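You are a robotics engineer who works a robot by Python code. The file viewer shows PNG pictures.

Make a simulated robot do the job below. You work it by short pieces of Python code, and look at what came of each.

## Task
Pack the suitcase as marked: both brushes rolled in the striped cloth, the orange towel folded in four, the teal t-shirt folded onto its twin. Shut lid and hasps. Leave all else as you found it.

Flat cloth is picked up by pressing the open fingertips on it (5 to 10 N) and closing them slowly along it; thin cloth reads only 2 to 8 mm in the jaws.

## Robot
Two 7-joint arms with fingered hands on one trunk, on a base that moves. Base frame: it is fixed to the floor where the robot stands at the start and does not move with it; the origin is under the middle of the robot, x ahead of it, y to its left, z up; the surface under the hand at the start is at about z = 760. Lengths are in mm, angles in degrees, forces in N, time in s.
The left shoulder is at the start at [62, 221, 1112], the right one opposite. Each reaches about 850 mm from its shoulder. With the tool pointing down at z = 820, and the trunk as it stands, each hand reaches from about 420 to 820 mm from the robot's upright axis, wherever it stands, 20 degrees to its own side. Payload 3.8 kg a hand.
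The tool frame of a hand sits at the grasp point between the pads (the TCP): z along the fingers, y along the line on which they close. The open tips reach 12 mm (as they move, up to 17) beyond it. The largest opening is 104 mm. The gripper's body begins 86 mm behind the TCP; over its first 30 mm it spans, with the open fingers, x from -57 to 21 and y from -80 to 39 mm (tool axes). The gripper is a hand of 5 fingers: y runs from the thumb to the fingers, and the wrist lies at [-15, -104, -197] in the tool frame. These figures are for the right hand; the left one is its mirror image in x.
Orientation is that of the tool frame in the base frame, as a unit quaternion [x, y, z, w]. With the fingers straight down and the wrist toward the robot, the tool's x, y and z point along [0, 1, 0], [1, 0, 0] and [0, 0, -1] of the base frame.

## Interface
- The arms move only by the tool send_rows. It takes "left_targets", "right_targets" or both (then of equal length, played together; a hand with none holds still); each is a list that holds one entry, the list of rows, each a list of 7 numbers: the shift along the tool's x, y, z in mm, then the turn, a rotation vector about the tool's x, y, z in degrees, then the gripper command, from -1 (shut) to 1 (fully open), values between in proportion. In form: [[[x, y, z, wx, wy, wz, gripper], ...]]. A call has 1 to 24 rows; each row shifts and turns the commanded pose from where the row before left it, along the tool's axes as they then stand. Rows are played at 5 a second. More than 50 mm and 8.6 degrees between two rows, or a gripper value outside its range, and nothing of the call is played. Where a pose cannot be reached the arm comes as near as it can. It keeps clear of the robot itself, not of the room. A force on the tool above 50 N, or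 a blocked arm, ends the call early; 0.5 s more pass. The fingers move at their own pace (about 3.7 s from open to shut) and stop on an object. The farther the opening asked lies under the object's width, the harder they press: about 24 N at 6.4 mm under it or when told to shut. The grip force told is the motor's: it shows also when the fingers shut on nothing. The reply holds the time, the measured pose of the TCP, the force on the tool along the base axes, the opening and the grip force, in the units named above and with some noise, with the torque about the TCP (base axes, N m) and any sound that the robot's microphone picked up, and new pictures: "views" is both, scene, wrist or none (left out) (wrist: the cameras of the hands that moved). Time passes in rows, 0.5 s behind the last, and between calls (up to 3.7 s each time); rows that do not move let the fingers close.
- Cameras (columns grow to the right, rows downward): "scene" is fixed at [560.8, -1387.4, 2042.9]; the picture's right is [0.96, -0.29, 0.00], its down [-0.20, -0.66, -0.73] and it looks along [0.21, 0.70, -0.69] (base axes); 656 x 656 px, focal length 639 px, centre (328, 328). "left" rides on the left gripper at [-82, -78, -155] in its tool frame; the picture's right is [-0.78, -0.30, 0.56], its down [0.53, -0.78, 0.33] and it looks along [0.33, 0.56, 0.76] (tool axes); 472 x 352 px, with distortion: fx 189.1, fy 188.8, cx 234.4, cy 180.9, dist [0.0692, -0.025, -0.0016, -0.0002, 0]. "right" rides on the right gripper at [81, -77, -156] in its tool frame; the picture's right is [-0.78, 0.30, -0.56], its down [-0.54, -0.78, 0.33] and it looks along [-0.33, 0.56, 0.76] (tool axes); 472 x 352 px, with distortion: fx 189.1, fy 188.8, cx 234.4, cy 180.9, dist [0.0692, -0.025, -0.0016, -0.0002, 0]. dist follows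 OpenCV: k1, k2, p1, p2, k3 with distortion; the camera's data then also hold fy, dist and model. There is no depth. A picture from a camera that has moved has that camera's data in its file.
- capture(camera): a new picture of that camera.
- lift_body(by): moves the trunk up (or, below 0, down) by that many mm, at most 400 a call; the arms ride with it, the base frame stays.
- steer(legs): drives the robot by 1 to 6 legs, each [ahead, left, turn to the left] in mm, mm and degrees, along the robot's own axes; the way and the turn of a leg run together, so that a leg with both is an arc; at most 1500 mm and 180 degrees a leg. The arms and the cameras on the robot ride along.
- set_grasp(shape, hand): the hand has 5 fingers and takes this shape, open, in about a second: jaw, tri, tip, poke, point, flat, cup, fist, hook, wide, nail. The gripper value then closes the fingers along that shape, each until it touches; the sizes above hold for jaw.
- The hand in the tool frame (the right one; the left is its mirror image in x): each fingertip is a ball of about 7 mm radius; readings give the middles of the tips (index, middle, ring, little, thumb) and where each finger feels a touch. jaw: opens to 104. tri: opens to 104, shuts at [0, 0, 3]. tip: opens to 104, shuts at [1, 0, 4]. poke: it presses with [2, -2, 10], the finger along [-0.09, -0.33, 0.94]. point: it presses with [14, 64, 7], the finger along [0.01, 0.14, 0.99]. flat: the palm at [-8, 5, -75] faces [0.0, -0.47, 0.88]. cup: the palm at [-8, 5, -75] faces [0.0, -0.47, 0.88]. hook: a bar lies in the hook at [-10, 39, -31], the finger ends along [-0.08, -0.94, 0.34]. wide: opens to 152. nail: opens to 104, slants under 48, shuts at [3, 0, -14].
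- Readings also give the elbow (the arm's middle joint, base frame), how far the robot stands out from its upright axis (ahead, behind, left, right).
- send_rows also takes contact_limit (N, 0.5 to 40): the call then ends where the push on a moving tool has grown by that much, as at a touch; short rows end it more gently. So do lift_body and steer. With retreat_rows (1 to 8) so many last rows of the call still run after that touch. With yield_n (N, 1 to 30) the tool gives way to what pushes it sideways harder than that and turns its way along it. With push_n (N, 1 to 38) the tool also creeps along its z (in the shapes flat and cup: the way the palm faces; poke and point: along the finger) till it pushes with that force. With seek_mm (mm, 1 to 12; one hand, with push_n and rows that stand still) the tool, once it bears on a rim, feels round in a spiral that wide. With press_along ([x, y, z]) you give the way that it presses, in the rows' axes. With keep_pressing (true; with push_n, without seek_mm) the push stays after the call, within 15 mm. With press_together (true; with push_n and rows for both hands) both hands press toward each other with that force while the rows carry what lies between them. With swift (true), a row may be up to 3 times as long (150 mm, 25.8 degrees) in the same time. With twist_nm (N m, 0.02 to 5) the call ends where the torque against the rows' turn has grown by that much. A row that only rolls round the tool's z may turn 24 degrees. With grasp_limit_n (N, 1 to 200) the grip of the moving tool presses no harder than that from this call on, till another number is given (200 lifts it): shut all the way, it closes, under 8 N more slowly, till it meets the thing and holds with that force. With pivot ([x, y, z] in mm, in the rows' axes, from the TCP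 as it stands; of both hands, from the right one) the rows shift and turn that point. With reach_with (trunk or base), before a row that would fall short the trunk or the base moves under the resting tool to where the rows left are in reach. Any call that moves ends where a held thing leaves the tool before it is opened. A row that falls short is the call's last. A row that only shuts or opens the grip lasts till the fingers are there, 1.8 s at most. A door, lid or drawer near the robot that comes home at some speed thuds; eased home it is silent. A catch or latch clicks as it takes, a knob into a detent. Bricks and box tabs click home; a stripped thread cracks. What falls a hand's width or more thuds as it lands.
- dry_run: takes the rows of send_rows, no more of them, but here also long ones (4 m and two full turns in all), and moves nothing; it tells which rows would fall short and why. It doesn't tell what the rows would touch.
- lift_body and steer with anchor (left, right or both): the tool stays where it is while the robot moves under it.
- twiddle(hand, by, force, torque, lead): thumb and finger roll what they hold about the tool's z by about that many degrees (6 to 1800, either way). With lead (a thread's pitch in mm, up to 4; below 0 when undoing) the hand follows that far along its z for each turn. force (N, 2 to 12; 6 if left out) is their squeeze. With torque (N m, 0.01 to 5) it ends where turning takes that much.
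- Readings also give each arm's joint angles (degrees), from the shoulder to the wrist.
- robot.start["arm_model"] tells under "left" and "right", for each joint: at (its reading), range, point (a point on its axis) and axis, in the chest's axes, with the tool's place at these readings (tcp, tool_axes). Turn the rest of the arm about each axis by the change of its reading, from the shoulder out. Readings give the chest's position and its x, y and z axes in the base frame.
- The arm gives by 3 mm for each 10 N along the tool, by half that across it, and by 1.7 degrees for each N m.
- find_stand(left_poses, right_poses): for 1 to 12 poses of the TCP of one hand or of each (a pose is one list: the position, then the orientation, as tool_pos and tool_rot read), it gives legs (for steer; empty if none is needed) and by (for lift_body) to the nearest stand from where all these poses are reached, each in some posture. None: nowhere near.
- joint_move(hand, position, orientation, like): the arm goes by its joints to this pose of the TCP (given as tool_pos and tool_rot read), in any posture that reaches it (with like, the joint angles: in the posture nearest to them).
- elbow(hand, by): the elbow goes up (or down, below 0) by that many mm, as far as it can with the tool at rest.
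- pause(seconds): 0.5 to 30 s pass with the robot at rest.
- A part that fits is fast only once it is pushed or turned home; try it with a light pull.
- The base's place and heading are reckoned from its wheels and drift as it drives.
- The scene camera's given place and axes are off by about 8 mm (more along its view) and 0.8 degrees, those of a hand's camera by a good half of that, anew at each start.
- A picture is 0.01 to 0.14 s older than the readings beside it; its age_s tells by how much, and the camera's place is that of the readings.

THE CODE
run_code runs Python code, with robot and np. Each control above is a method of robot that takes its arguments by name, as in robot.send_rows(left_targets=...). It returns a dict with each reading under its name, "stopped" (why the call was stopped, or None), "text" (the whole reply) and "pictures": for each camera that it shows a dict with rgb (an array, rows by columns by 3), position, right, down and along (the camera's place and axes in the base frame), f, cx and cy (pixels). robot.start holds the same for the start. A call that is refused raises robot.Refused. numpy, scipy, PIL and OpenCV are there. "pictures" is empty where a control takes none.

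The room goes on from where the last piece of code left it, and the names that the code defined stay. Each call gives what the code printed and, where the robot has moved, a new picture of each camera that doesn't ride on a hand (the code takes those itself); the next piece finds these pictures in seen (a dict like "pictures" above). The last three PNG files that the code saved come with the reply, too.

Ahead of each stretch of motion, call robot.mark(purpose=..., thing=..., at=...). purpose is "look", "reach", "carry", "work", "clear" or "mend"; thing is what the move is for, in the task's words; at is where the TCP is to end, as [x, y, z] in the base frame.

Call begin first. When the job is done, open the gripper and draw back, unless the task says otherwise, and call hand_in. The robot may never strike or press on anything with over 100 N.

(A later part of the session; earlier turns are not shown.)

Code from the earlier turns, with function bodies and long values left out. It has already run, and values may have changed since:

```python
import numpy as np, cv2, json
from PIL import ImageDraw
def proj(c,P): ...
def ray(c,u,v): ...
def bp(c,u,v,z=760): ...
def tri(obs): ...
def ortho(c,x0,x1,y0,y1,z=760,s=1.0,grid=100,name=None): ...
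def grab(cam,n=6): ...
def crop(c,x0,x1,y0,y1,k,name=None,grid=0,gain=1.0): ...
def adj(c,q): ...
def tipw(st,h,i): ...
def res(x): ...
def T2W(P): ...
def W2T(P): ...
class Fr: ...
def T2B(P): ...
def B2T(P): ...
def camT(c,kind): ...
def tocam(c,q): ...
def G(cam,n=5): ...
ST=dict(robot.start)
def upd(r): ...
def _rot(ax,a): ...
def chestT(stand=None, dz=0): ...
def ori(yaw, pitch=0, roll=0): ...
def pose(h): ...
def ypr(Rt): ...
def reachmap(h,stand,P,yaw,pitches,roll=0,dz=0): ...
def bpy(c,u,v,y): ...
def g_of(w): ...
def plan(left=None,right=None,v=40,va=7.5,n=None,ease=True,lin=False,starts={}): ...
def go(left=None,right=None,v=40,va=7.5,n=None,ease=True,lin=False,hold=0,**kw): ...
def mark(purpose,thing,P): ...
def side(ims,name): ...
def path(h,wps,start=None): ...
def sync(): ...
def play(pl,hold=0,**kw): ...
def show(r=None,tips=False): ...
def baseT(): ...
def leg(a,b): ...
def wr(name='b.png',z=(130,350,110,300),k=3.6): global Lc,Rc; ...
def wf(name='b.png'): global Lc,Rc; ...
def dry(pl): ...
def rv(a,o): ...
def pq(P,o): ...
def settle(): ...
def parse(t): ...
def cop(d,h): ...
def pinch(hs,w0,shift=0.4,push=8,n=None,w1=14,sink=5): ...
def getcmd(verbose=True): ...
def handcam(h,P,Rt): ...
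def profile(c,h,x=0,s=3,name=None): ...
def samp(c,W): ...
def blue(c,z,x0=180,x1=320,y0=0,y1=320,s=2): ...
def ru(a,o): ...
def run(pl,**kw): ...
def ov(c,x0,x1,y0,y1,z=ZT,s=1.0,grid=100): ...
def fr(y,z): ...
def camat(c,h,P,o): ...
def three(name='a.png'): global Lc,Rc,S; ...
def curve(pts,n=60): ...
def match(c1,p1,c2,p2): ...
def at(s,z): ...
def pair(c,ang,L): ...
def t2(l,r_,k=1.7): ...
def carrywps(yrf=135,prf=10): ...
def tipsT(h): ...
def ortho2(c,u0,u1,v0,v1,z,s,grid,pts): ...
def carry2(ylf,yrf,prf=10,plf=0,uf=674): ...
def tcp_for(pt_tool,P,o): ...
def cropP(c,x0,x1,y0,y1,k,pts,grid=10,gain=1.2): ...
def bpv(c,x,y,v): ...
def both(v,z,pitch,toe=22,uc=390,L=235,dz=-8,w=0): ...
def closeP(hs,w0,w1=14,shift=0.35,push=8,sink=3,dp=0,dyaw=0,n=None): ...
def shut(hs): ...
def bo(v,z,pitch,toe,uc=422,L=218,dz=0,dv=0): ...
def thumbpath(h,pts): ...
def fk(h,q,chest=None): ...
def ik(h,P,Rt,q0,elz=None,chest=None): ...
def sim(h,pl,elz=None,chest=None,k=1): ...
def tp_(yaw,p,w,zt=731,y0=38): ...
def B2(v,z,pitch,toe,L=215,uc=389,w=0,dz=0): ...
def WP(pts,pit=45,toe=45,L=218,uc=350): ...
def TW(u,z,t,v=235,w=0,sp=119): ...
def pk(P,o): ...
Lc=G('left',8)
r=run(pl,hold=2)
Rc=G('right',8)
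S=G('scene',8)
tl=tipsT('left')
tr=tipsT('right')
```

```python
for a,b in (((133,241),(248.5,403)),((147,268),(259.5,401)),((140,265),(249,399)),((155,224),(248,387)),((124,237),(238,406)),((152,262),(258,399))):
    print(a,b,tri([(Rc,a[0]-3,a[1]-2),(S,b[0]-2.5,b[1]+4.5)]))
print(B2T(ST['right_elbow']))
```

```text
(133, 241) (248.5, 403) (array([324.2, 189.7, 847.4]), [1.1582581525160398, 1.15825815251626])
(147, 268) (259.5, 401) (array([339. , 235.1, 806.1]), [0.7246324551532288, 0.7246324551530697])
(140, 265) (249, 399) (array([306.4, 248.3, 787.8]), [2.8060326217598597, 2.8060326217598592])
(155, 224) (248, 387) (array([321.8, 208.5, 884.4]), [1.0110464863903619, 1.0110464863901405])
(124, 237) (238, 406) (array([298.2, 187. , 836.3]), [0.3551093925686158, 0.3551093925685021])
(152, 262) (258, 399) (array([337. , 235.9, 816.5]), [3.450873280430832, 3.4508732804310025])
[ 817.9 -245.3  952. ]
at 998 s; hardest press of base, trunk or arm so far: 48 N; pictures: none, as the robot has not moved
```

```python
getcmd(False)
pl=plan(left=[((320,140,1335),(-12,30,0),0)],right=[((545,130,980),(150,45,0),50)],v=18,va=5);print(dry(pl));sim('left',pl,k=4)
mark('work','teal t-shirt',(320,140,1335))
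r=run(pl,hold=2);show(r)
Lc=G('left');Rc=G('right',8);S=G('scene',8)
side([crop(Rc,60,330,0,352,2.8,grid=20,gain=1.6),crop(S,170,330,240,450,4.7,grid=20,gain=1.6)],'a.png')
```

```text
left hand would fall short: row 12, 13 (row 12: the arm is stretched; short by 11.0 mm and 5.0 degrees; the last pose is in reach with the trunk moved by 50.0 mm; with reach_with the robot looks for a place from which the rows are in reach)
0 [138, 40, -64, 84, 100, -56, 10] 0.0 [ -84.  -37. 1108.]
4 [138, 30, -56, 68, 117, -69, -12] 0.0 [ -43.  -16. 1120.]
8 [143, 15, -51, 43, 127, -87, -28] 0.0 [  27.  -12. 1155.]
12 [154, 0, -48, 11, 132, -103, -43] 9.0 [ 106.  -44. 1198.]
NOT RUN: left hand would fall short: row 12, 13 (row 12: the arm is stretched; short by 11.0 mm and 5.0 degrees; the last pose is in reach with the trunk moved by 50.0 mm; with reach_with the robot looks for a place from which the rows are in reach)
Traceback (most recent call last):
  File "code330", line 4, in <module>
    r=run(pl,hold=2);show(r)
  File "code61", line 4, in run
    if 'short' in t or 'would' in t: print('NOT RUN:',t);raise RuntimeError('reach')
                                                         ^^^^^^^^^^^^^^^^^^^^^^^^^^^
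RuntimeError: reach
at 998 s; hardest press of base, trunk or arm so far: 48 N; pictures: scene
```

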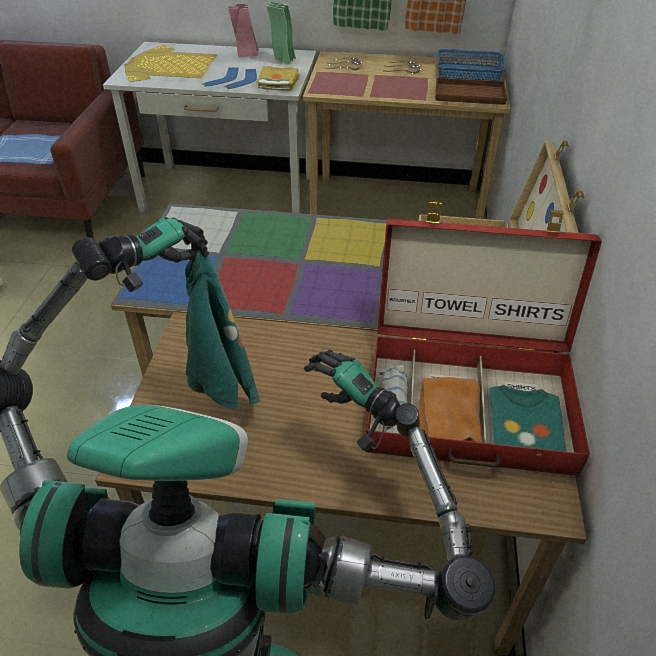

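```python
pl=plan(left=[((310,130,1325),(-12,48,0),0)],right=[((545,130,980),(150,45,0),50)],v=18,va=5);print(dry(pl))
mark('work','teal t-shirt',(310,130,1325))
r=run(pl,hold=2);show(r)
Lc=G('left');Rc=G('right',8);S=G('scene',8)
side([crop(Rc,60,330,0,352,2.8,grid=20,gain=1.6),crop(S,170,330,240,450,4.7,grid=20,gain=1.6)],'a.png')
```

```text
every row is in reach
L [ 310.3  130.4 1324.9] ypr [-11.9  48.   -0.2] w 0.0 gf 24.6 F [-0.2 -0.5  0. ] q [132, 16, -40, 51, 138, -83, -32]
R [544.2 129.6 980. ] ypr [150.1  45.2   0.3] w 50.2 gf 0.1 F [-0.8 -1.  -0.7] q [150, 105, -113, 122, 151, -47, -57]
t 1001.0 stopped None {'left_mean force': [-0.54, -0.27, 0.04], 'right_mean force': [-1.16, -0.54, -0.69], 'hardest press of base, trunk or arm so far': '48 N', 'stops so far': 1}
at 1002 s; hardest press of base, trunk or arm so far: 48 N; pictures: scene, a.png
```

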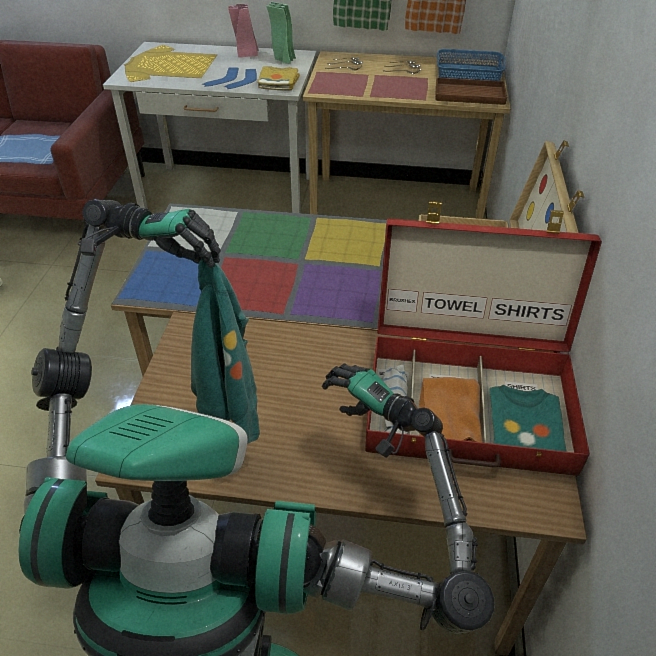

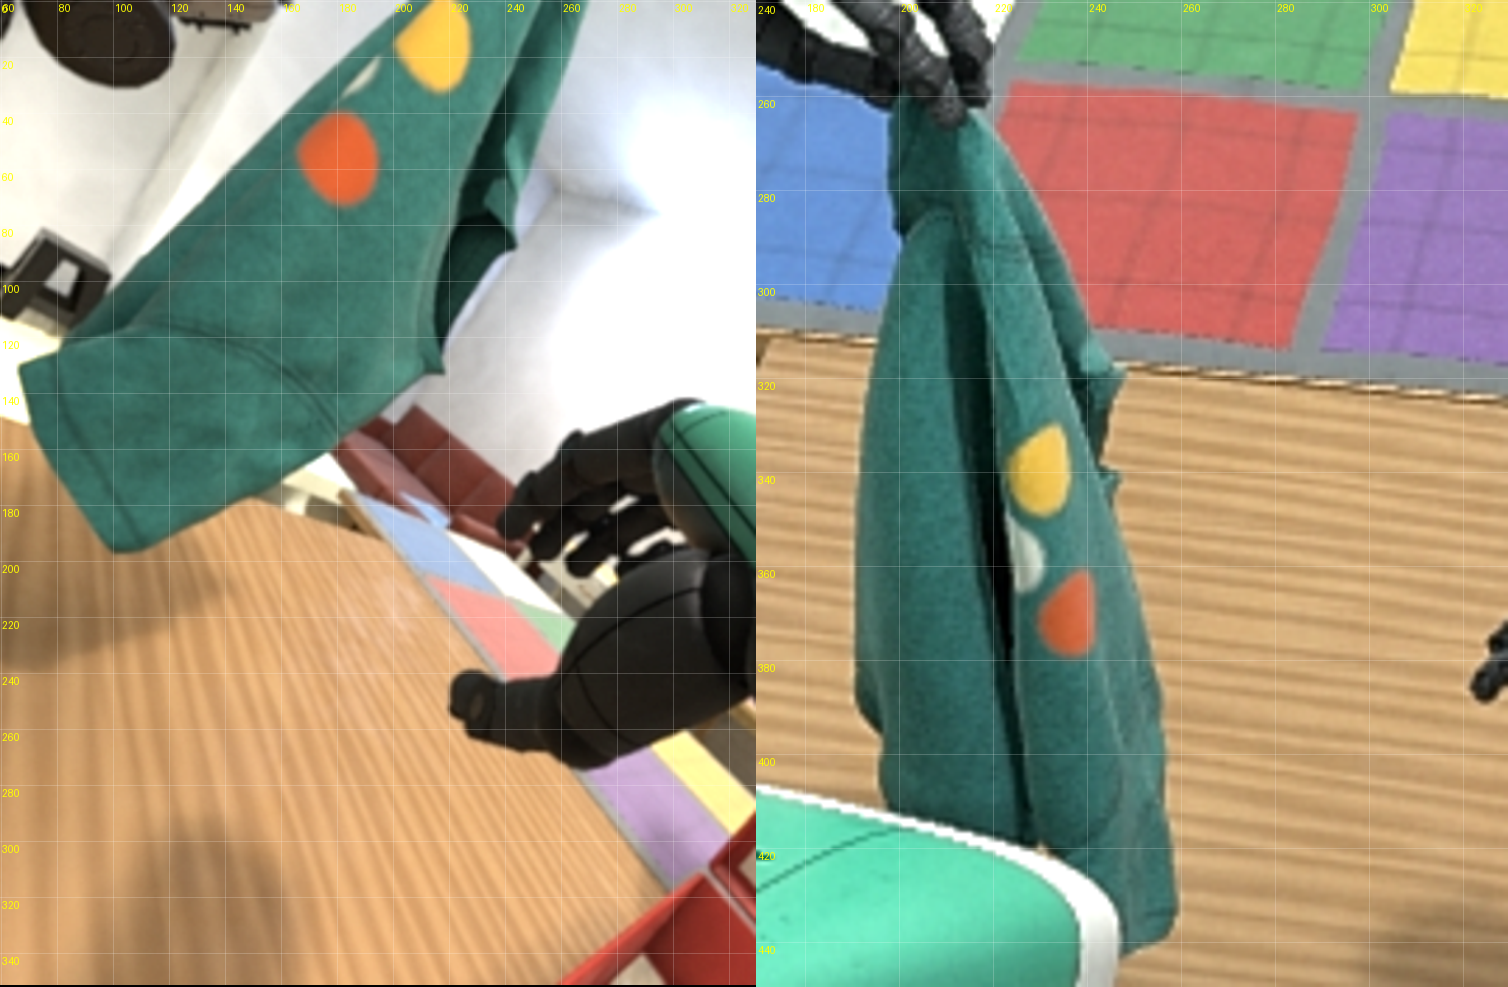

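```python
def rayline(c,x,y,ds): 
    d=ray(c,x,y);return np.array([np.array(c['position'])+d*t for t in ds])
pts=[]
for nm,(x,y) in dict(top=(102,197),under=(67,131),shoulder=(181,153),neck=(218,133),orange=(181,56)).items():
    L_=rayline(Rc,x-3,y-2,np.arange(260,460,30));q=proj(S,L_)+[2.5,-4.5];print(nm,[(np.round(a).astype(int).tolist(),np.round(b).astype(int).tolist()) for a,b in zip(L_,q)]);pts+=list(q)
im=crop(S,200,300,330,470,7,grid=10,gain=1.8);d=ImageDraw.Draw(im)
for q in pts:
    x=(q[0]-200+.5)*7;y=(q[1]-330+.5)*7;d.ellipse([x-3,y-3,x+3,y+3],outline=(255,0,0))
im.save('a.png')
```

```text
top [([437, 59, 899], [283, 440]), ([413, 68, 884], [274, 439]), ([389, 77, 868], [264, 439]), ([364, 86, 853], [255, 439]), ([340, 96, 838], [246, 438]), ([316, 105, 823], [238, 438]), ([292, 114, 807], [229, 437])]
under [([403, 13, 943], [262, 443]), ([375, 17, 933], [250, 443]), ([347, 21, 923], [238, 443]), ([320, 25, 913], [226, 443]), ([292, 29, 903], [215, 442]), ([264, 33, 892], [204, 442]), ([236, 37, 882], [192, 442])]
shoulder [([428, 112, 982], [282, 396]), ([403, 127, 976], [272, 391]), ([378, 143, 970], [263, 387]), ([353, 158, 965], [253, 382]), ([328, 174, 959], [244, 378]), ([303, 189, 953], [235, 373]), ([277, 204, 947], [226, 369])]
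neck [([437, 134, 1031], [287, 374]), ([413, 152, 1031], [278, 367]), ([389, 170, 1031], [268, 360]), ([365, 188, 1031], [259, 353]), ([341, 206, 1031], [251, 346]), ([317, 224, 1030], [242, 339]), ([293, 242, 1030], [233, 333])]
orange [([403, 63, 1072], [263, 384]), ([375, 73, 1077], [250, 378]), ([347, 83, 1082], [238, 371]), ([319, 92, 1086], [225, 365]), ([291, 102, 1091], [213, 358]), ([263, 112, 1096], [201, 352]), ([235, 122, 1100], [189, 346])]
at 1002 s; hardest press of base, trunk or arm so far: 48 N; pictures: a.png
```

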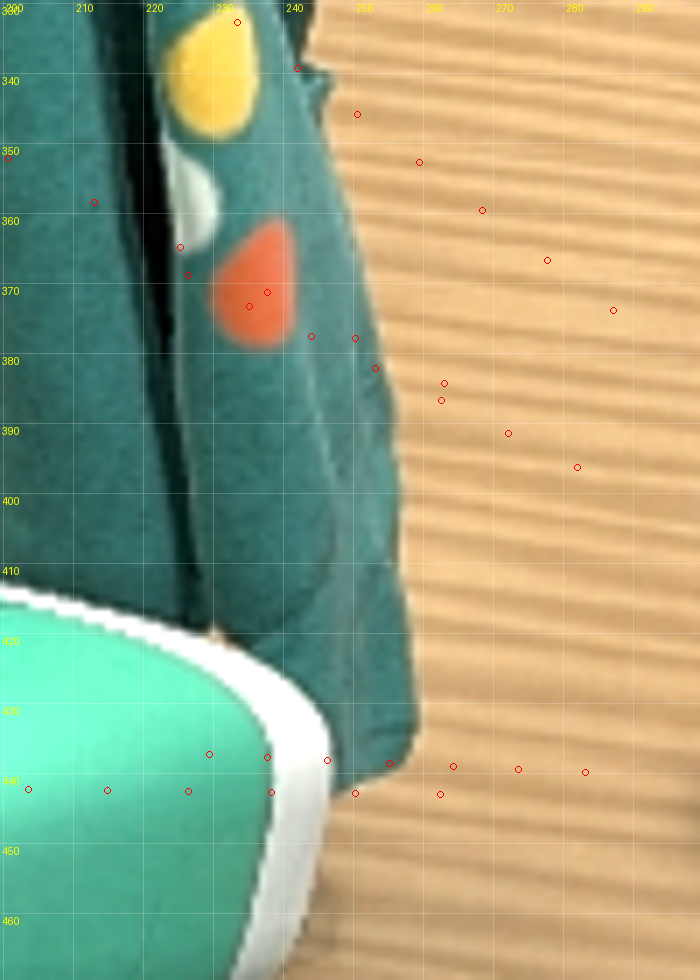

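```python
getcmd(False)
Pg=np.array([356,143,972.])
for o in((135,0,90),(145,0,80),(150,0,70),(135,0,70),(160,0,80)):
    z=ori(*o).apply([0,0,1])
    pl=plan(right=[((490,200,990),(140,20,o[2]/2),60),(Pg-z*70,o,60),(Pg,o,60)],v=30);print(o,z,dry(pl)[:200]);
sim('right',pl,k=3)
```

```text
(135, 0, 90) [-0.7 -0.7 -0. ] every row is in reach
(145, 0, 80) [-0.6 -0.8 -0.2] every row is in reach
(150, 0, 70) [-0.5 -0.8 -0.3] every row is in reach
(135, 0, 70) [-0.7 -0.7 -0.3] every row is in reach
(160, 0, 80) [-0.3 -0.9 -0.2] every row is in reach
0 [149, 102, -113, 120, 150, -47, -53] 0.0 [ 818. -255.  956.]
3 [148, 84, -114, 107, 152, -51, -32] 0.0 [ 813. -183. 1013.]
6 [146, 69, -116, 94, 158, -59, -18] 0.0 [ 789. -124. 1050.]
9 [135, 51, -113, 75, 173, -76, -19] 0.0 [ 736.  -47. 1060.]
12 [123, 32, -110, 54, 184, -95, -15] 0.0 [ 657.   18. 1036.]
15 [122, 34, -109, 67, 186, -91, -14] 0.0 [ 666.   15. 1030.]
16 [123, 37, -110, 74, 186, -87, -14] 0.0 [ 680.    6. 1032.]
at 1002 s; hardest press of base, trunk or arm so far: 48 N; pictures: scene
```

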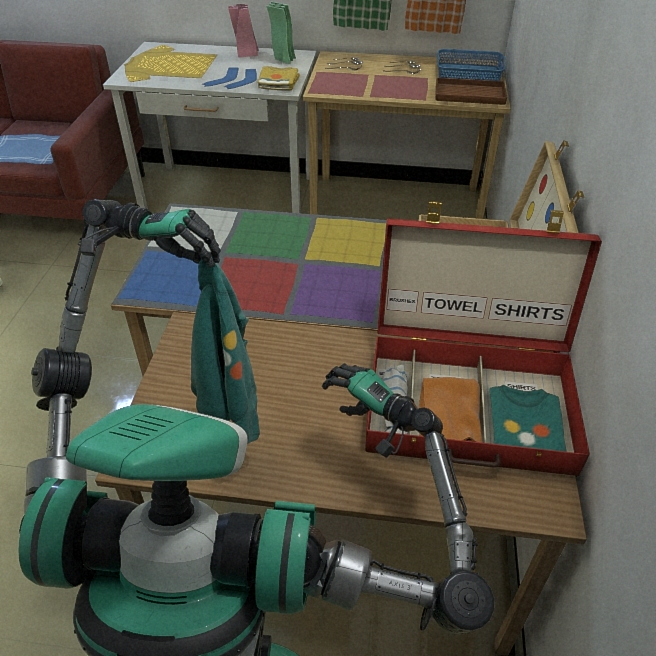

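```python
o=(148,0,85);z=ori(*o).apply([0,0,1])
pl=plan(right=[((490,205,990),(143,20,o[2]/2),60),(Pg-z*62,o,60)],v=30);print(dry(pl))
mark('reach','teal t-shirt',Pg)
r=run(pl);show(r);print(B2T(ST['right_elbow']),tipsT('right'))
Rc=G('right',8);S=G('scene',8)
side([cropP(Rc,100,372,60,332,3.4,[Pg,(357,156,966),(328,216,1030),(370,84,856)],grid=20,gain=1.6),crop(S,190,330,290,450,5.8,grid=20,gain=1.6)],'a.png')
```

```text
every row is in reach
L [ 310.3  130.4 1325. ] ypr [-11.7  48.   -0.2] w 0.0 gf 24.3 F [-0.3 -0.5  0. ] q [133, 16, -42, 51, 139, -82, -32]
R [389.  195.3 977.6] ypr [151.    2.8  85.2] w 59.5 gf 0.1 F [ 0.1  0.  -0.3] q [100, 41, -72, 67, 164, -87, 4]
t 1005.4 stopped None {'hardest press of base, trunk or arm so far': '48 N', 'stops so far': 1}
[692.9   0.1 948.9] [[355.2 211.7 982.6]
 [355.5 211.6 966.4]
 [358.3 215.1 949.5]
 [364.4 229.5 935.7]
 [418.5 173.  977.3]]
at 1006 s; hardest press of base, trunk or arm so far: 48 N; pictures: scene, a.png
```

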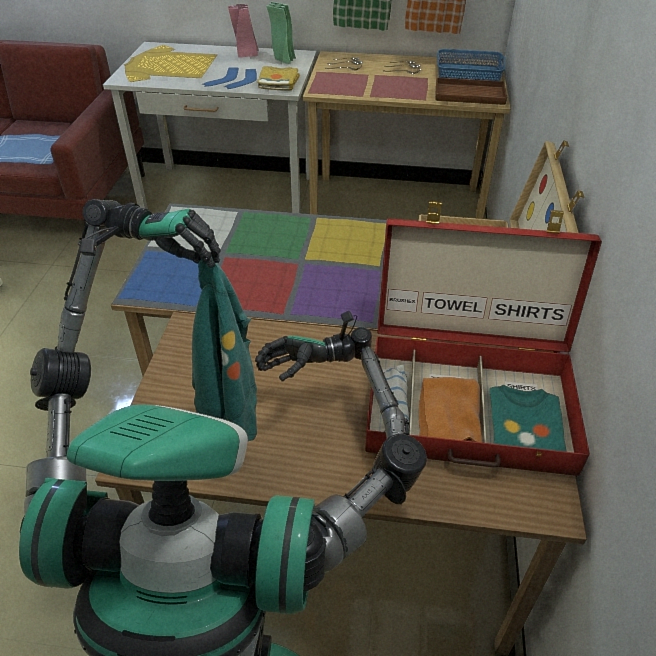

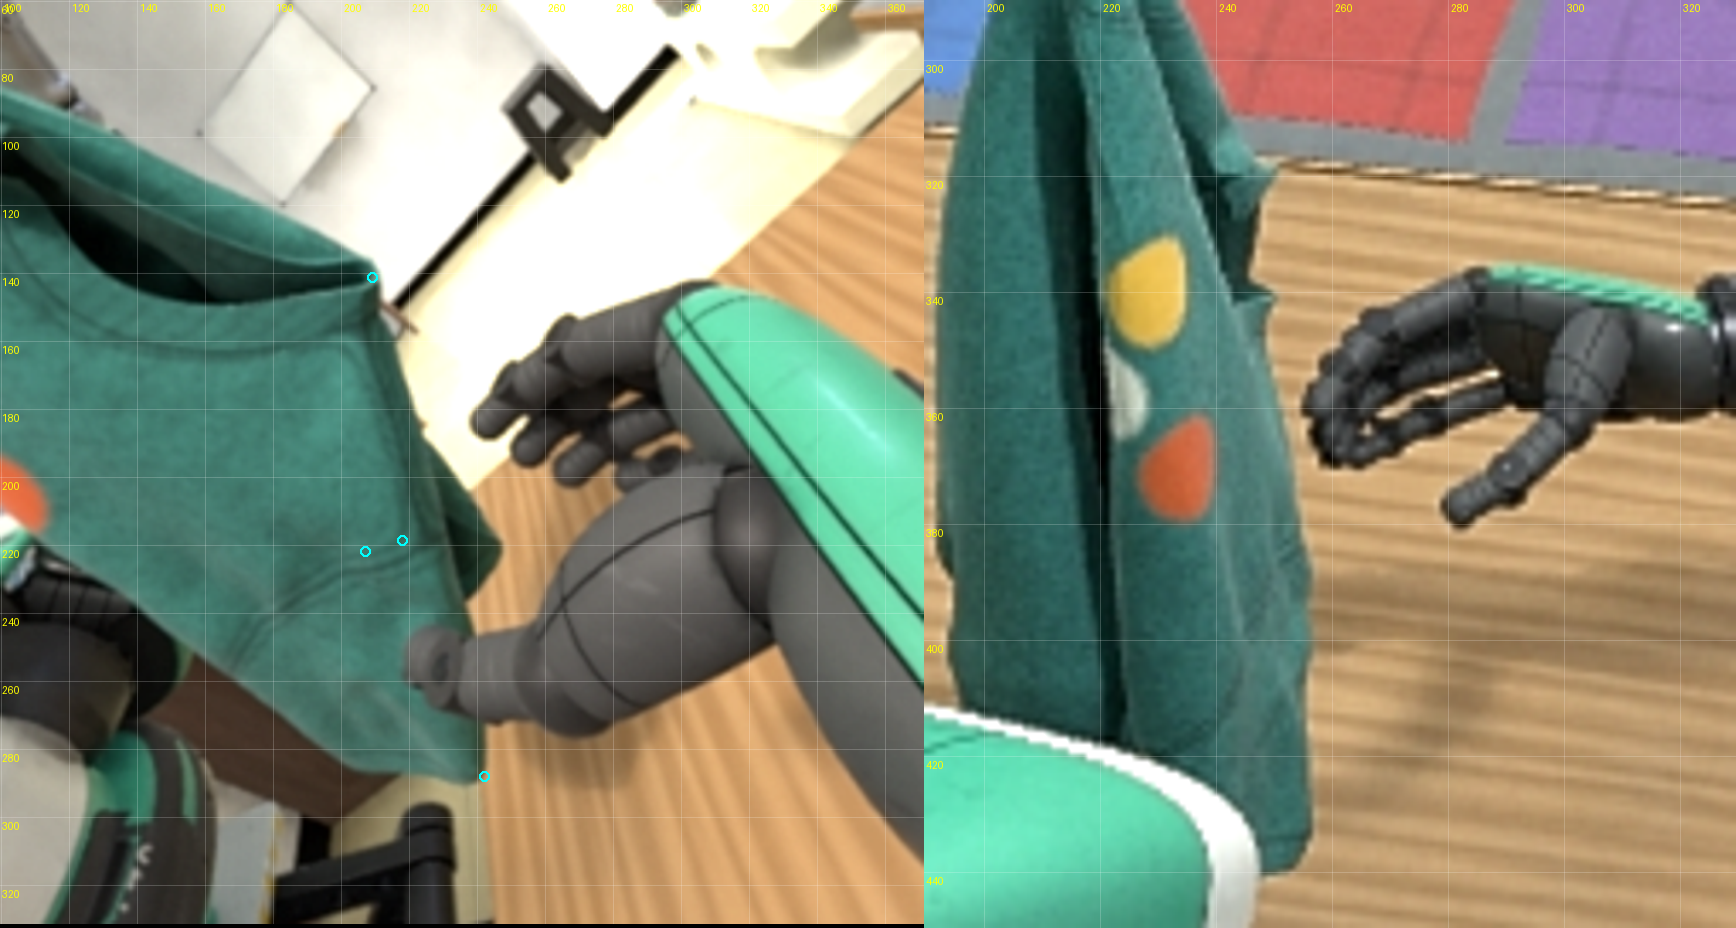

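```python
Pg=np.array([355,143,972.])
r=run(plan(right=[(Pg-z*25+[-4,0,0],o,56),(Pg,o,46)],n=5))
r=go(right=[(None,None,0)],n=1,hold=5);show(r)
Rc=G('right',8);S=G('scene',8)
side([crop(Rc,100,372,60,332,3.4,grid=20,gain=1.6),crop(S,190,330,290,450,5.8,grid=20,gain=1.6)],'a.png')
```

```text
L [ 310.2  130.6 1324.7] ypr [-11.7  48.   -0.2] w 0.0 gf 23.6 F [-0.5 -0.3 -0.1] q [133, 16, -42, 51, 139, -82, -32]
R [354.8 143.1 972. ] ypr [150.2   2.3  85.3] w 0.0 gf 23.6 F [ 0.3 -0.3 -0.2] q [85, 44, -56, 86, 154, -77, 12]
t 1010.8 stopped None {'left_mean force': [-0.59, -0.15, -0.02], 'right_mean force': [0.1, -0.47, -0.18], 'hardest press of base, trunk or arm so far': '48 N', 'stops so far': 1}
at 1011 s; hardest press of base, trunk or arm so far: 48 N; pictures: scene, a.png
```

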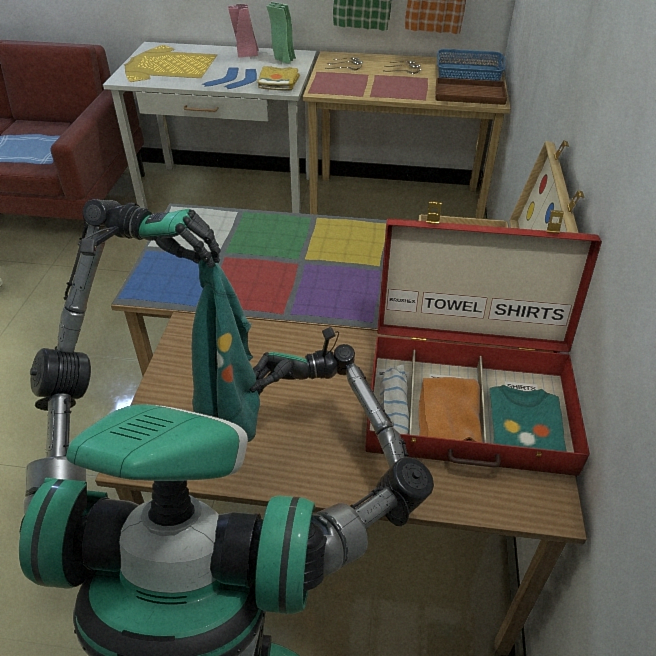

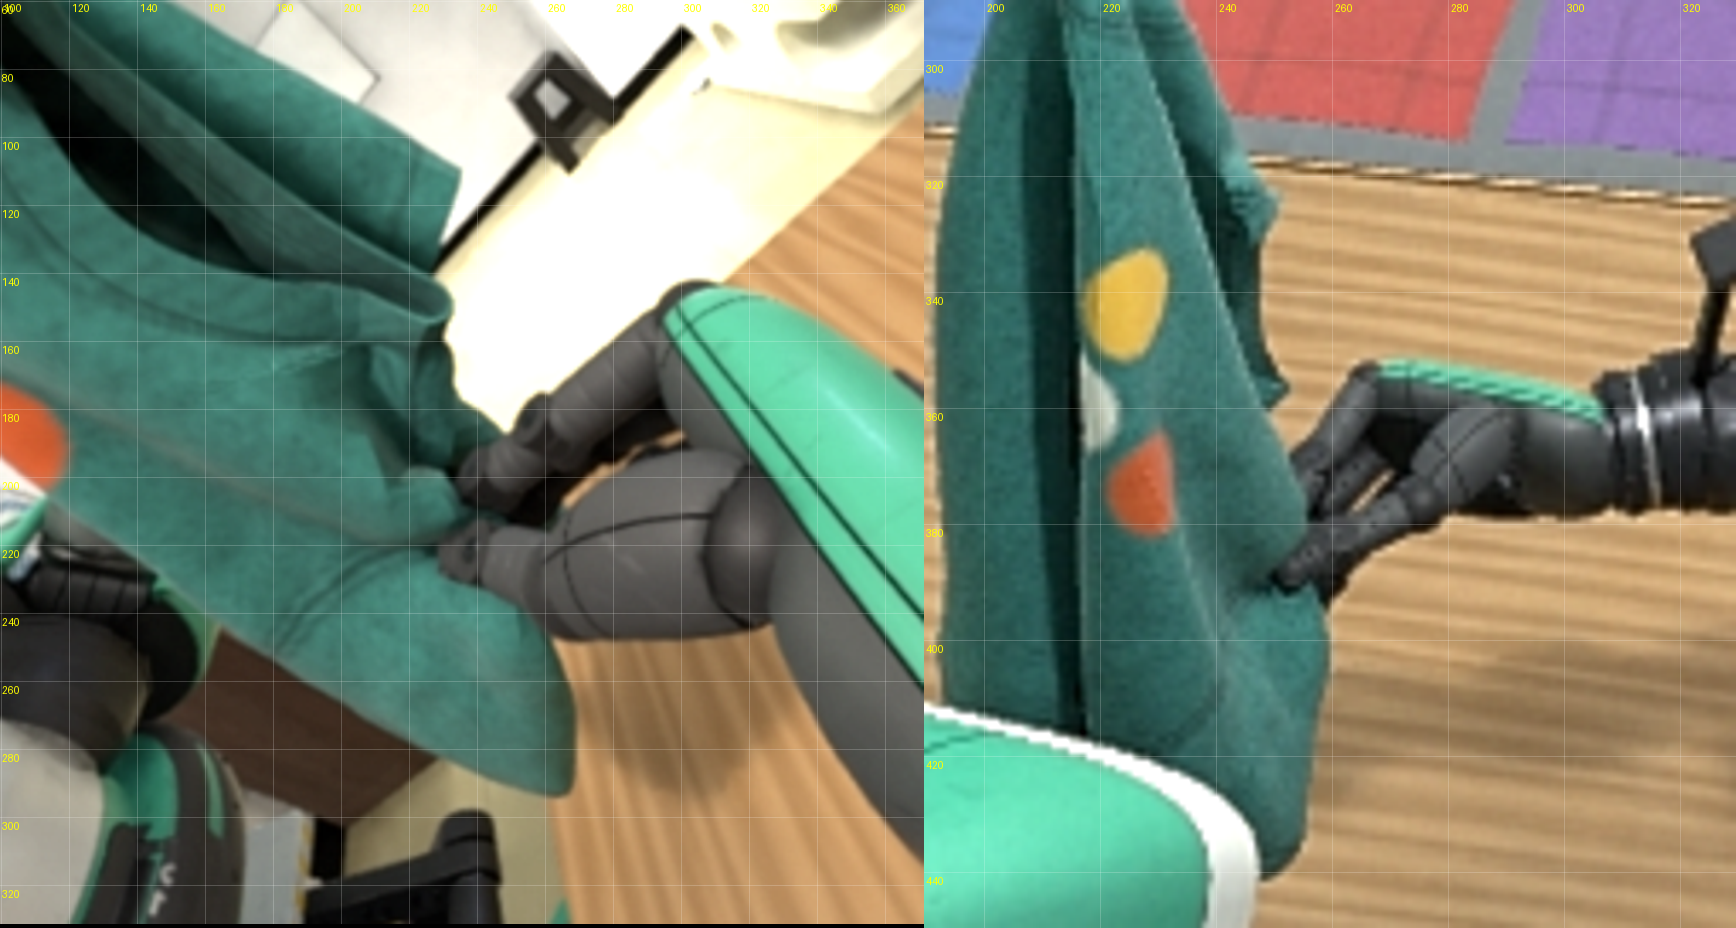

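```python
getcmd(False)
pl=plan(left=[((195,145,1215),(25,42,0),0),((150,160,1110),(50,35,0),0)],right=[((425,150,1085),(135,18,45),0),((420,165,1255),(110,35,10),0)],v=20,va=6);print(dry(pl))
print(np.round(np.linalg.norm(pl['left']['P']-pl['right']['P'],axis=1)))
mark('work','teal t-shirt',(420,165,1255))
r=run(pl);show(r);print(B2T(ST['right_elbow']))
wf('w0.png');S=G('scene',8);crop(S,120,330,240,440,5,'a.png',grid=20,gain=1.6)
```

```text
every row is in reach
[346. 329. 314. 302. 292. 284. 277. 271. 264. 258. 255. 255. 258. 264. 273. 285. 299. 307.]
L [ 150.2  160.7 1109.5] ypr [49.9 35.1  0.1] w 0.0 gf 24.2 F [-1.1 -1.2  0.5] q [117, 75, -53, 122, 99, -54, 16]
R [ 419.4  165.6 1255.1] ypr [110.1  35.1  10.3] w 0.0 gf 24.2 F [-1.1 -1.  -1.2] q [138, 48, -52, 103, 79, -84, 48]
t 1015.4 stopped None {'hardest press of base, trunk or arm so far': '48 N', 'stops so far': 1}
[ 725.6  -56.6 1100. ]
at 1016 s; hardest press of base, trunk or arm so far: 48 N; pictures: scene, w0.png, a.png
```

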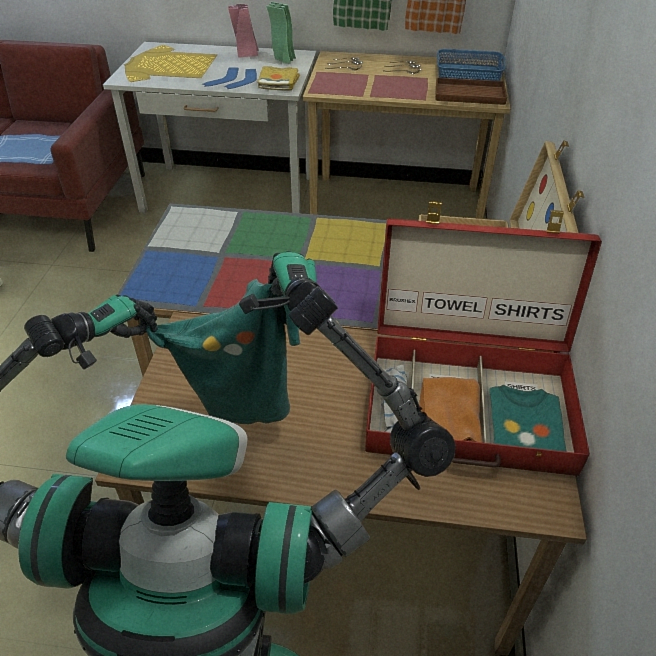

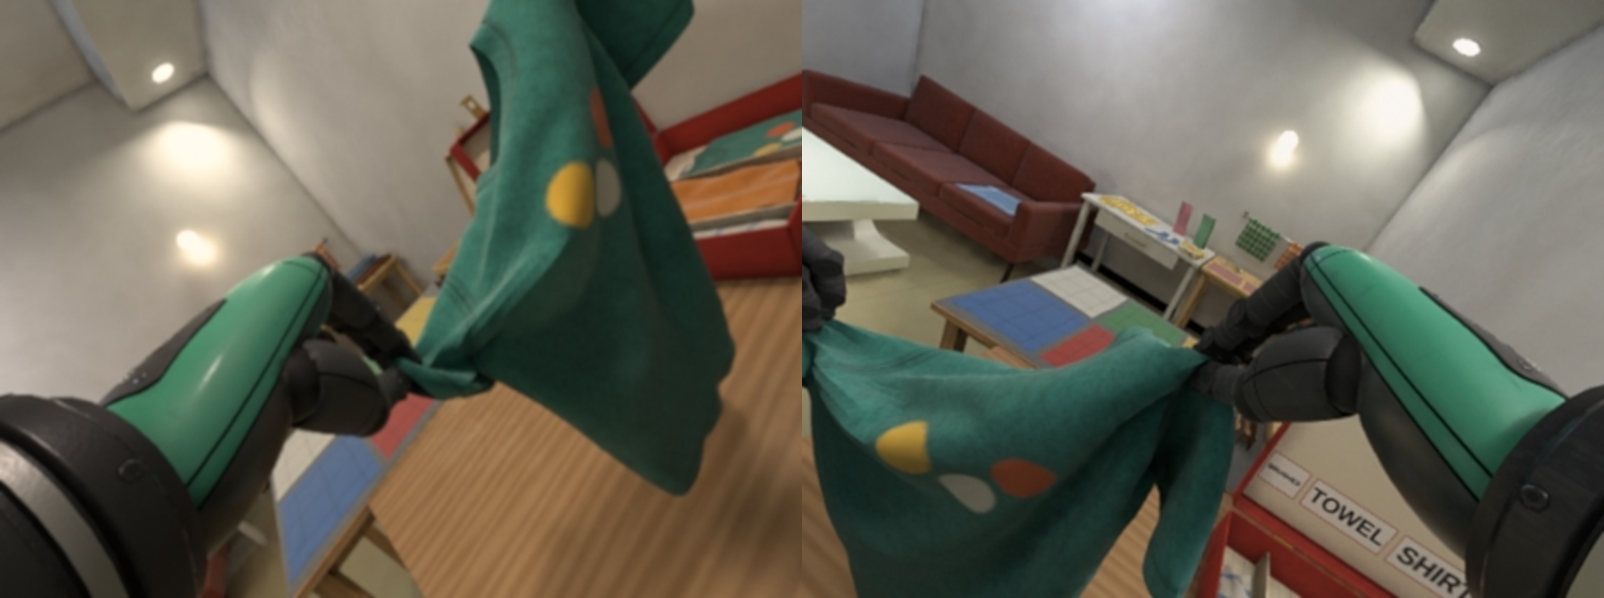

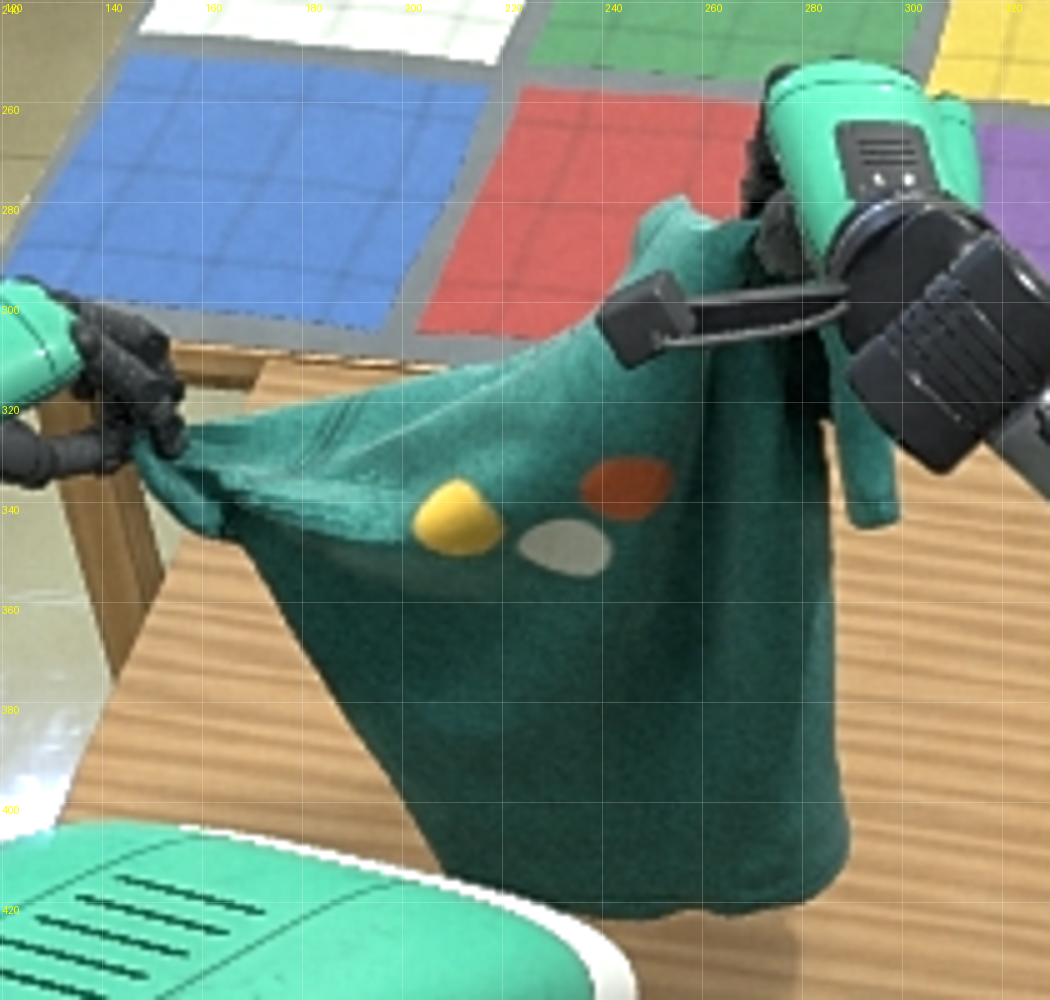

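```python
mark('clear','teal t-shirt',(150,130,1020))
pl=plan(left=[((225,160,1040),(52,30,-10),0),((250,160,1015),(55,26,-20),20),((170,140,1020),(60,18,-45),55)],right=[((420,165,1262),(108,35,8),0),((420,165,1266),(106,35,6),0),((420,165,1270),(105,35,5),0)],v=15,va=5);print(dry(pl))
r=run(pl,hold=2);show(r)
Lc=G('left',8);S=G('scene',8)
side([crop(Lc,100,472,0,352,2.7,grid=20,gain=1.6),crop(S,170,330,240,450,4.5,grid=20,gain=1.6)],'a.png')
```

```text
every row is in reach
L [ 170.5  140.3 1020.1] ypr [ 59.9  18.2 -44.9] w 53.0 gf 0.1 F [-0.5 -0.6  0.5] q [102, 82, -56, 123, 119, -47, 35]
R [ 419.8  165.3 1269.7] ypr [105.   34.8   4.8] w 0.0 gf 24.1 F [-1.  -0.9 -1. ] q [143, 43, -54, 100, 75, -90, 46]
t 1020.3 stopped None {'left_mean force': [-0.81, -0.57, 0.7], 'right_mean force': [-1.16, -0.39, -1.12], 'hardest press of base, trunk or arm so far': '48 N', 'stops so far': 1}
at 1023 s; hardest press of base, trunk or arm so far: 48 N; pictures: scene, a.png
```

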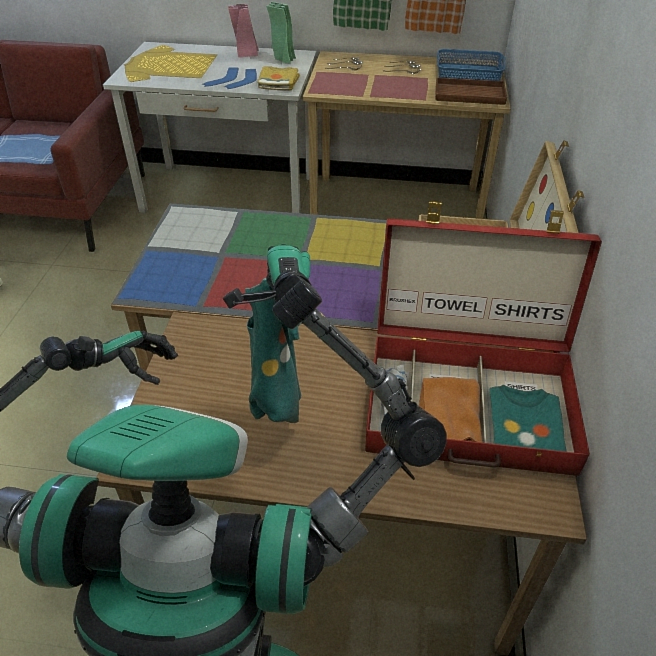

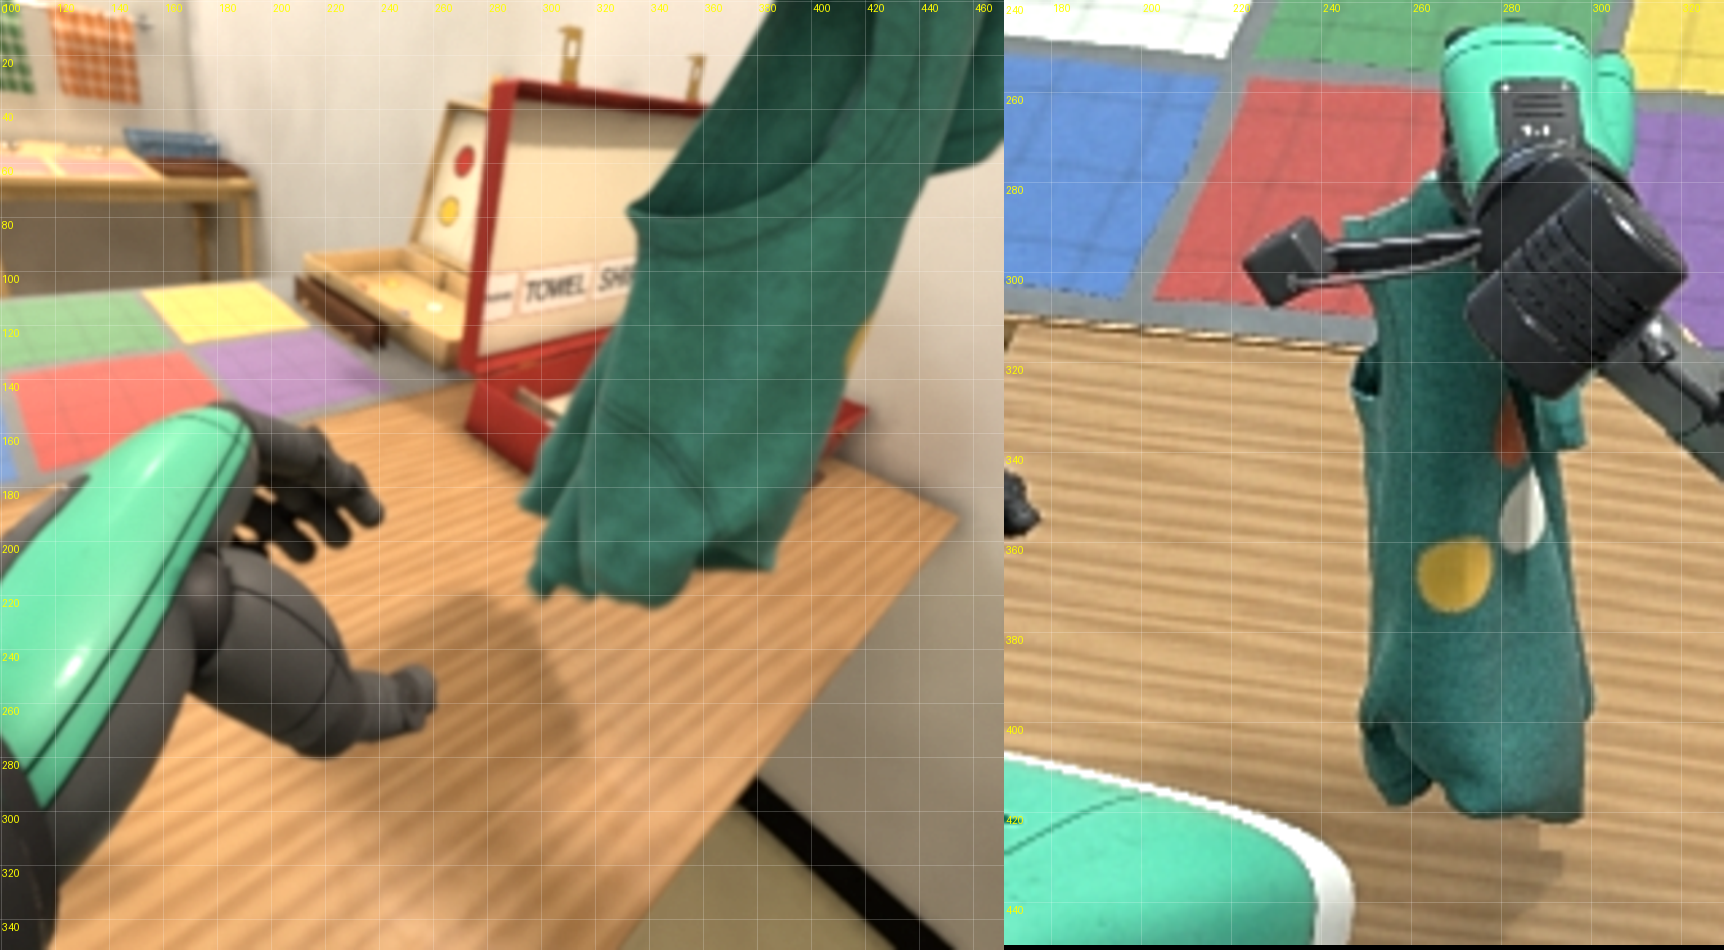

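```python
pl=plan(right=[((420,165,1270),(165,35,0),0)],va=5);print(dry(pl))
mark('work','teal t-shirt',(420,165,1270))
r=run(pl,hold=2);show(r)
Lc=G('left',8);S=G('scene',8)
side([crop(Lc,200,472,0,272,3.5,grid=20,gain=1.6),crop(S,200,340,270,450,5.3,grid=10,gain=1.6)],'a.png')
```

```text
every row is in reach
L [ 170.6  140.2 1020. ] ypr [ 59.9  18.2 -44.9] w 53.0 gf 0.1 F [-0.5 -0.4  0.4] q [102, 82, -56, 123, 119, -47, 35]
R [ 420.1  165.4 1270. ] ypr [165.3  34.8   0.1] w 0.0 gf 24.8 F [-0.7 -1.  -1.2] q [127, 35, -35, 70, 116, -88, -16]
t 1026.2 stopped None {'left_mean force': [-0.55, -0.29, 0.57], 'right_mean force': [-0.92, -0.71, -1.23], 'hardest press of base, trunk or arm so far': '48 N', 'stops so far': 1}
at 1027 s; hardest press of base, trunk or arm so far: 48 N; pictures: scene, a.png
```

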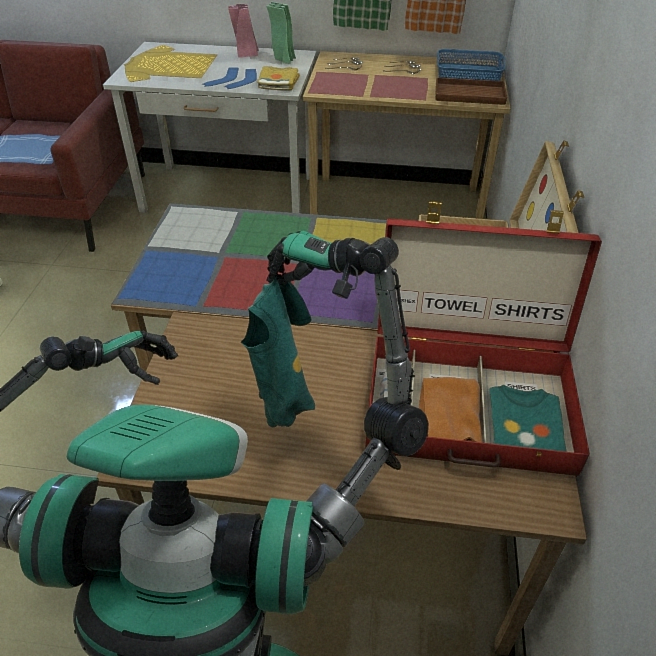

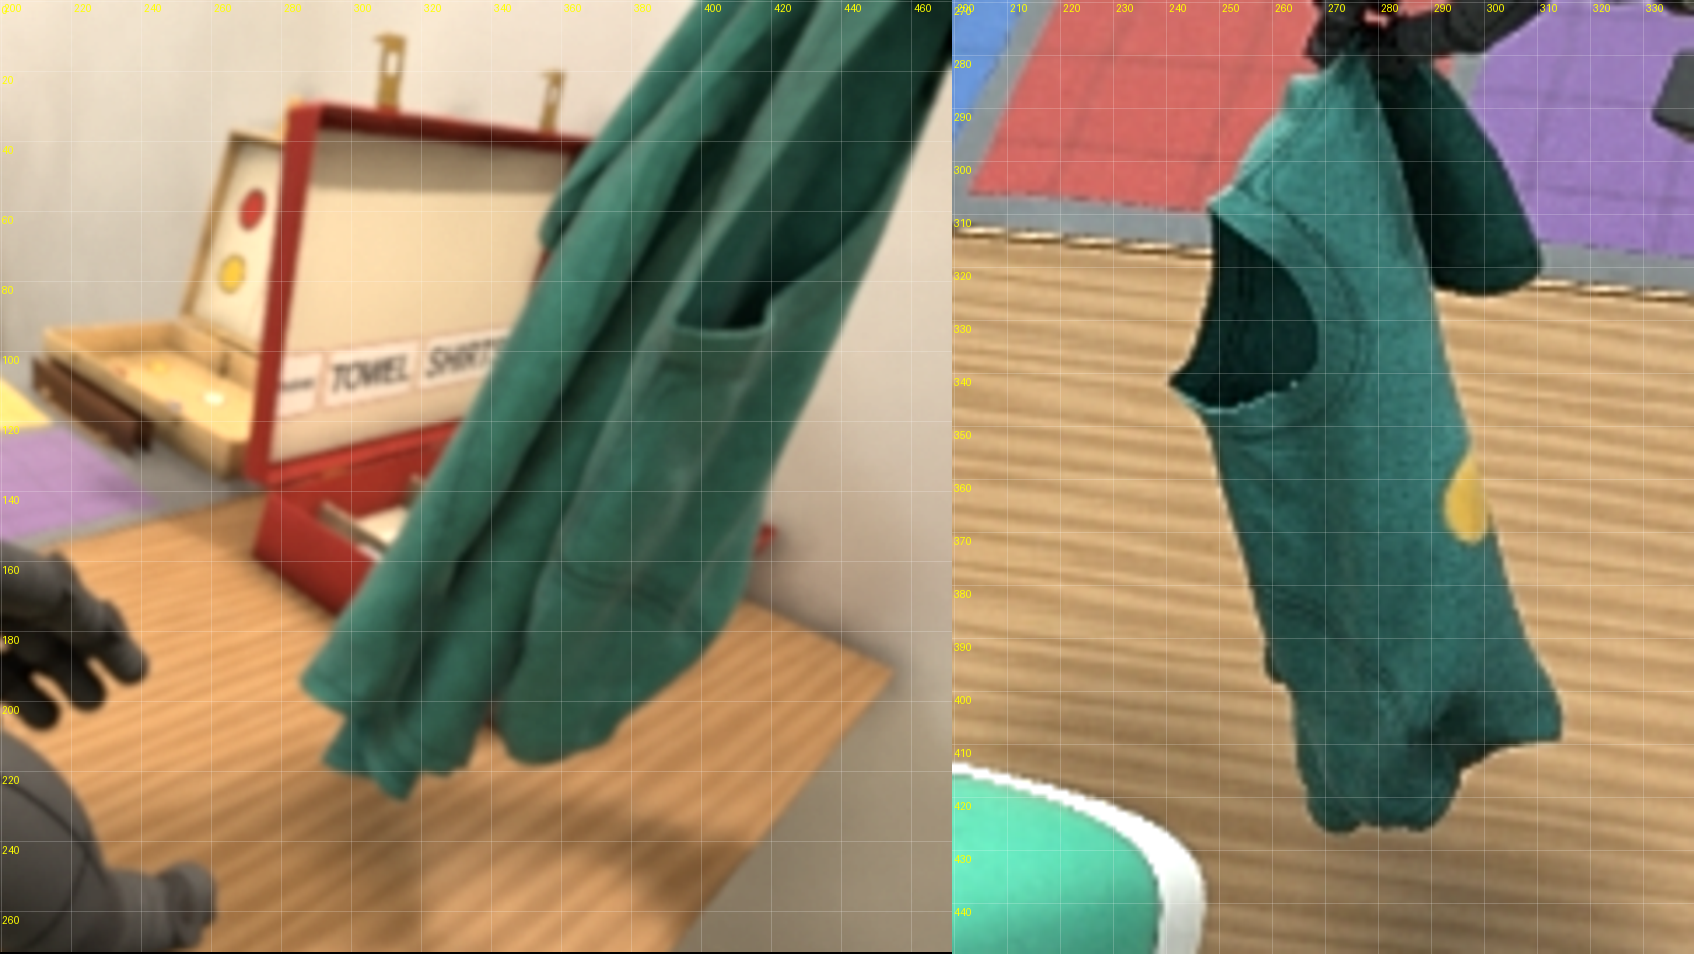

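```python
tl=tipsT('left')
side([cropP(S,120,190,325,395,10,tl,grid=10,gain=2),crop(Lc,325,425,80,225,6,grid=10,gain=2.0),crop(S,235,300,335,430,9,grid=10,gain=2)],'a.png')
for off in((0,0),(3,1)):
  for a,b in(((392,93),(240.5,341.5)),((419,93),(248,347)),((360,163),(257,383)),((377,168),(263,384)),((352,218),(272,426)),((395,176),(277,395))):
    print(off,a,b,tri([(Lc,*a),(S,b[0]+off[0],b[1]+off[1])]))
```

```text
(0, 0) (392, 93) (240.5, 341.5) (array([ 350.8,  130.4, 1128.1]), [3.782897652696296, 3.7828976526962172])
(0, 0) (419, 93) (248, 347) (array([ 370.3,  113.7, 1131.2]), [3.9781832315533605, 3.978183231553385])
(0, 0) (360, 163) (257, 383) (array([ 380.6,  121.1, 1027.7]), [3.790981351104058, 3.7909813511038917])
(0, 0) (377, 168) (263, 384) (array([ 394.8,  108. , 1030.7]), [3.3843845923618265, 3.3843845923619784])
(0, 0) (352, 218) (272, 426) (array([412.3,  93. , 918. ]), [1.6092577943097943, 1.6092577943099937])
(0, 0) (395, 176) (277, 395) (array([ 427.1,   90.1, 1018.7]), [5.012319840373643, 5.012319840373482])
(3, 1) (392, 93) (240.5, 341.5) (array([ 356.7,  131.4, 1126.5]), [2.776690724102599, 2.7766907241026617])
(3, 1) (419, 93) (248, 347) (array([ 376.3,  114.3, 1129.8]), [3.0978815220907894, 3.097881522090755])
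(3, 1) (360, 163) (257, 383) (array([ 386.7,  122.3, 1024.7]), [4.169342996751837, 4.16934299675163])
(3, 1) (377, 168) (263, 384) (array([ 401. ,  108.9, 1027.8]), [3.146796552166185, 3.1467965521660157])
(3, 1) (352, 218) (272, 426) (array([418.4,  94.1, 913.6]), [1.2626321488750227, 1.2626321488748646])
(3, 1) (395, 176) (277, 395) (array([ 433.3,   90.7, 1015.9]), [4.9316647488181875, 4.931664748818269])
at 1027 s; hardest press of base, trunk or arm so far: 48 N; pictures: a.png
```

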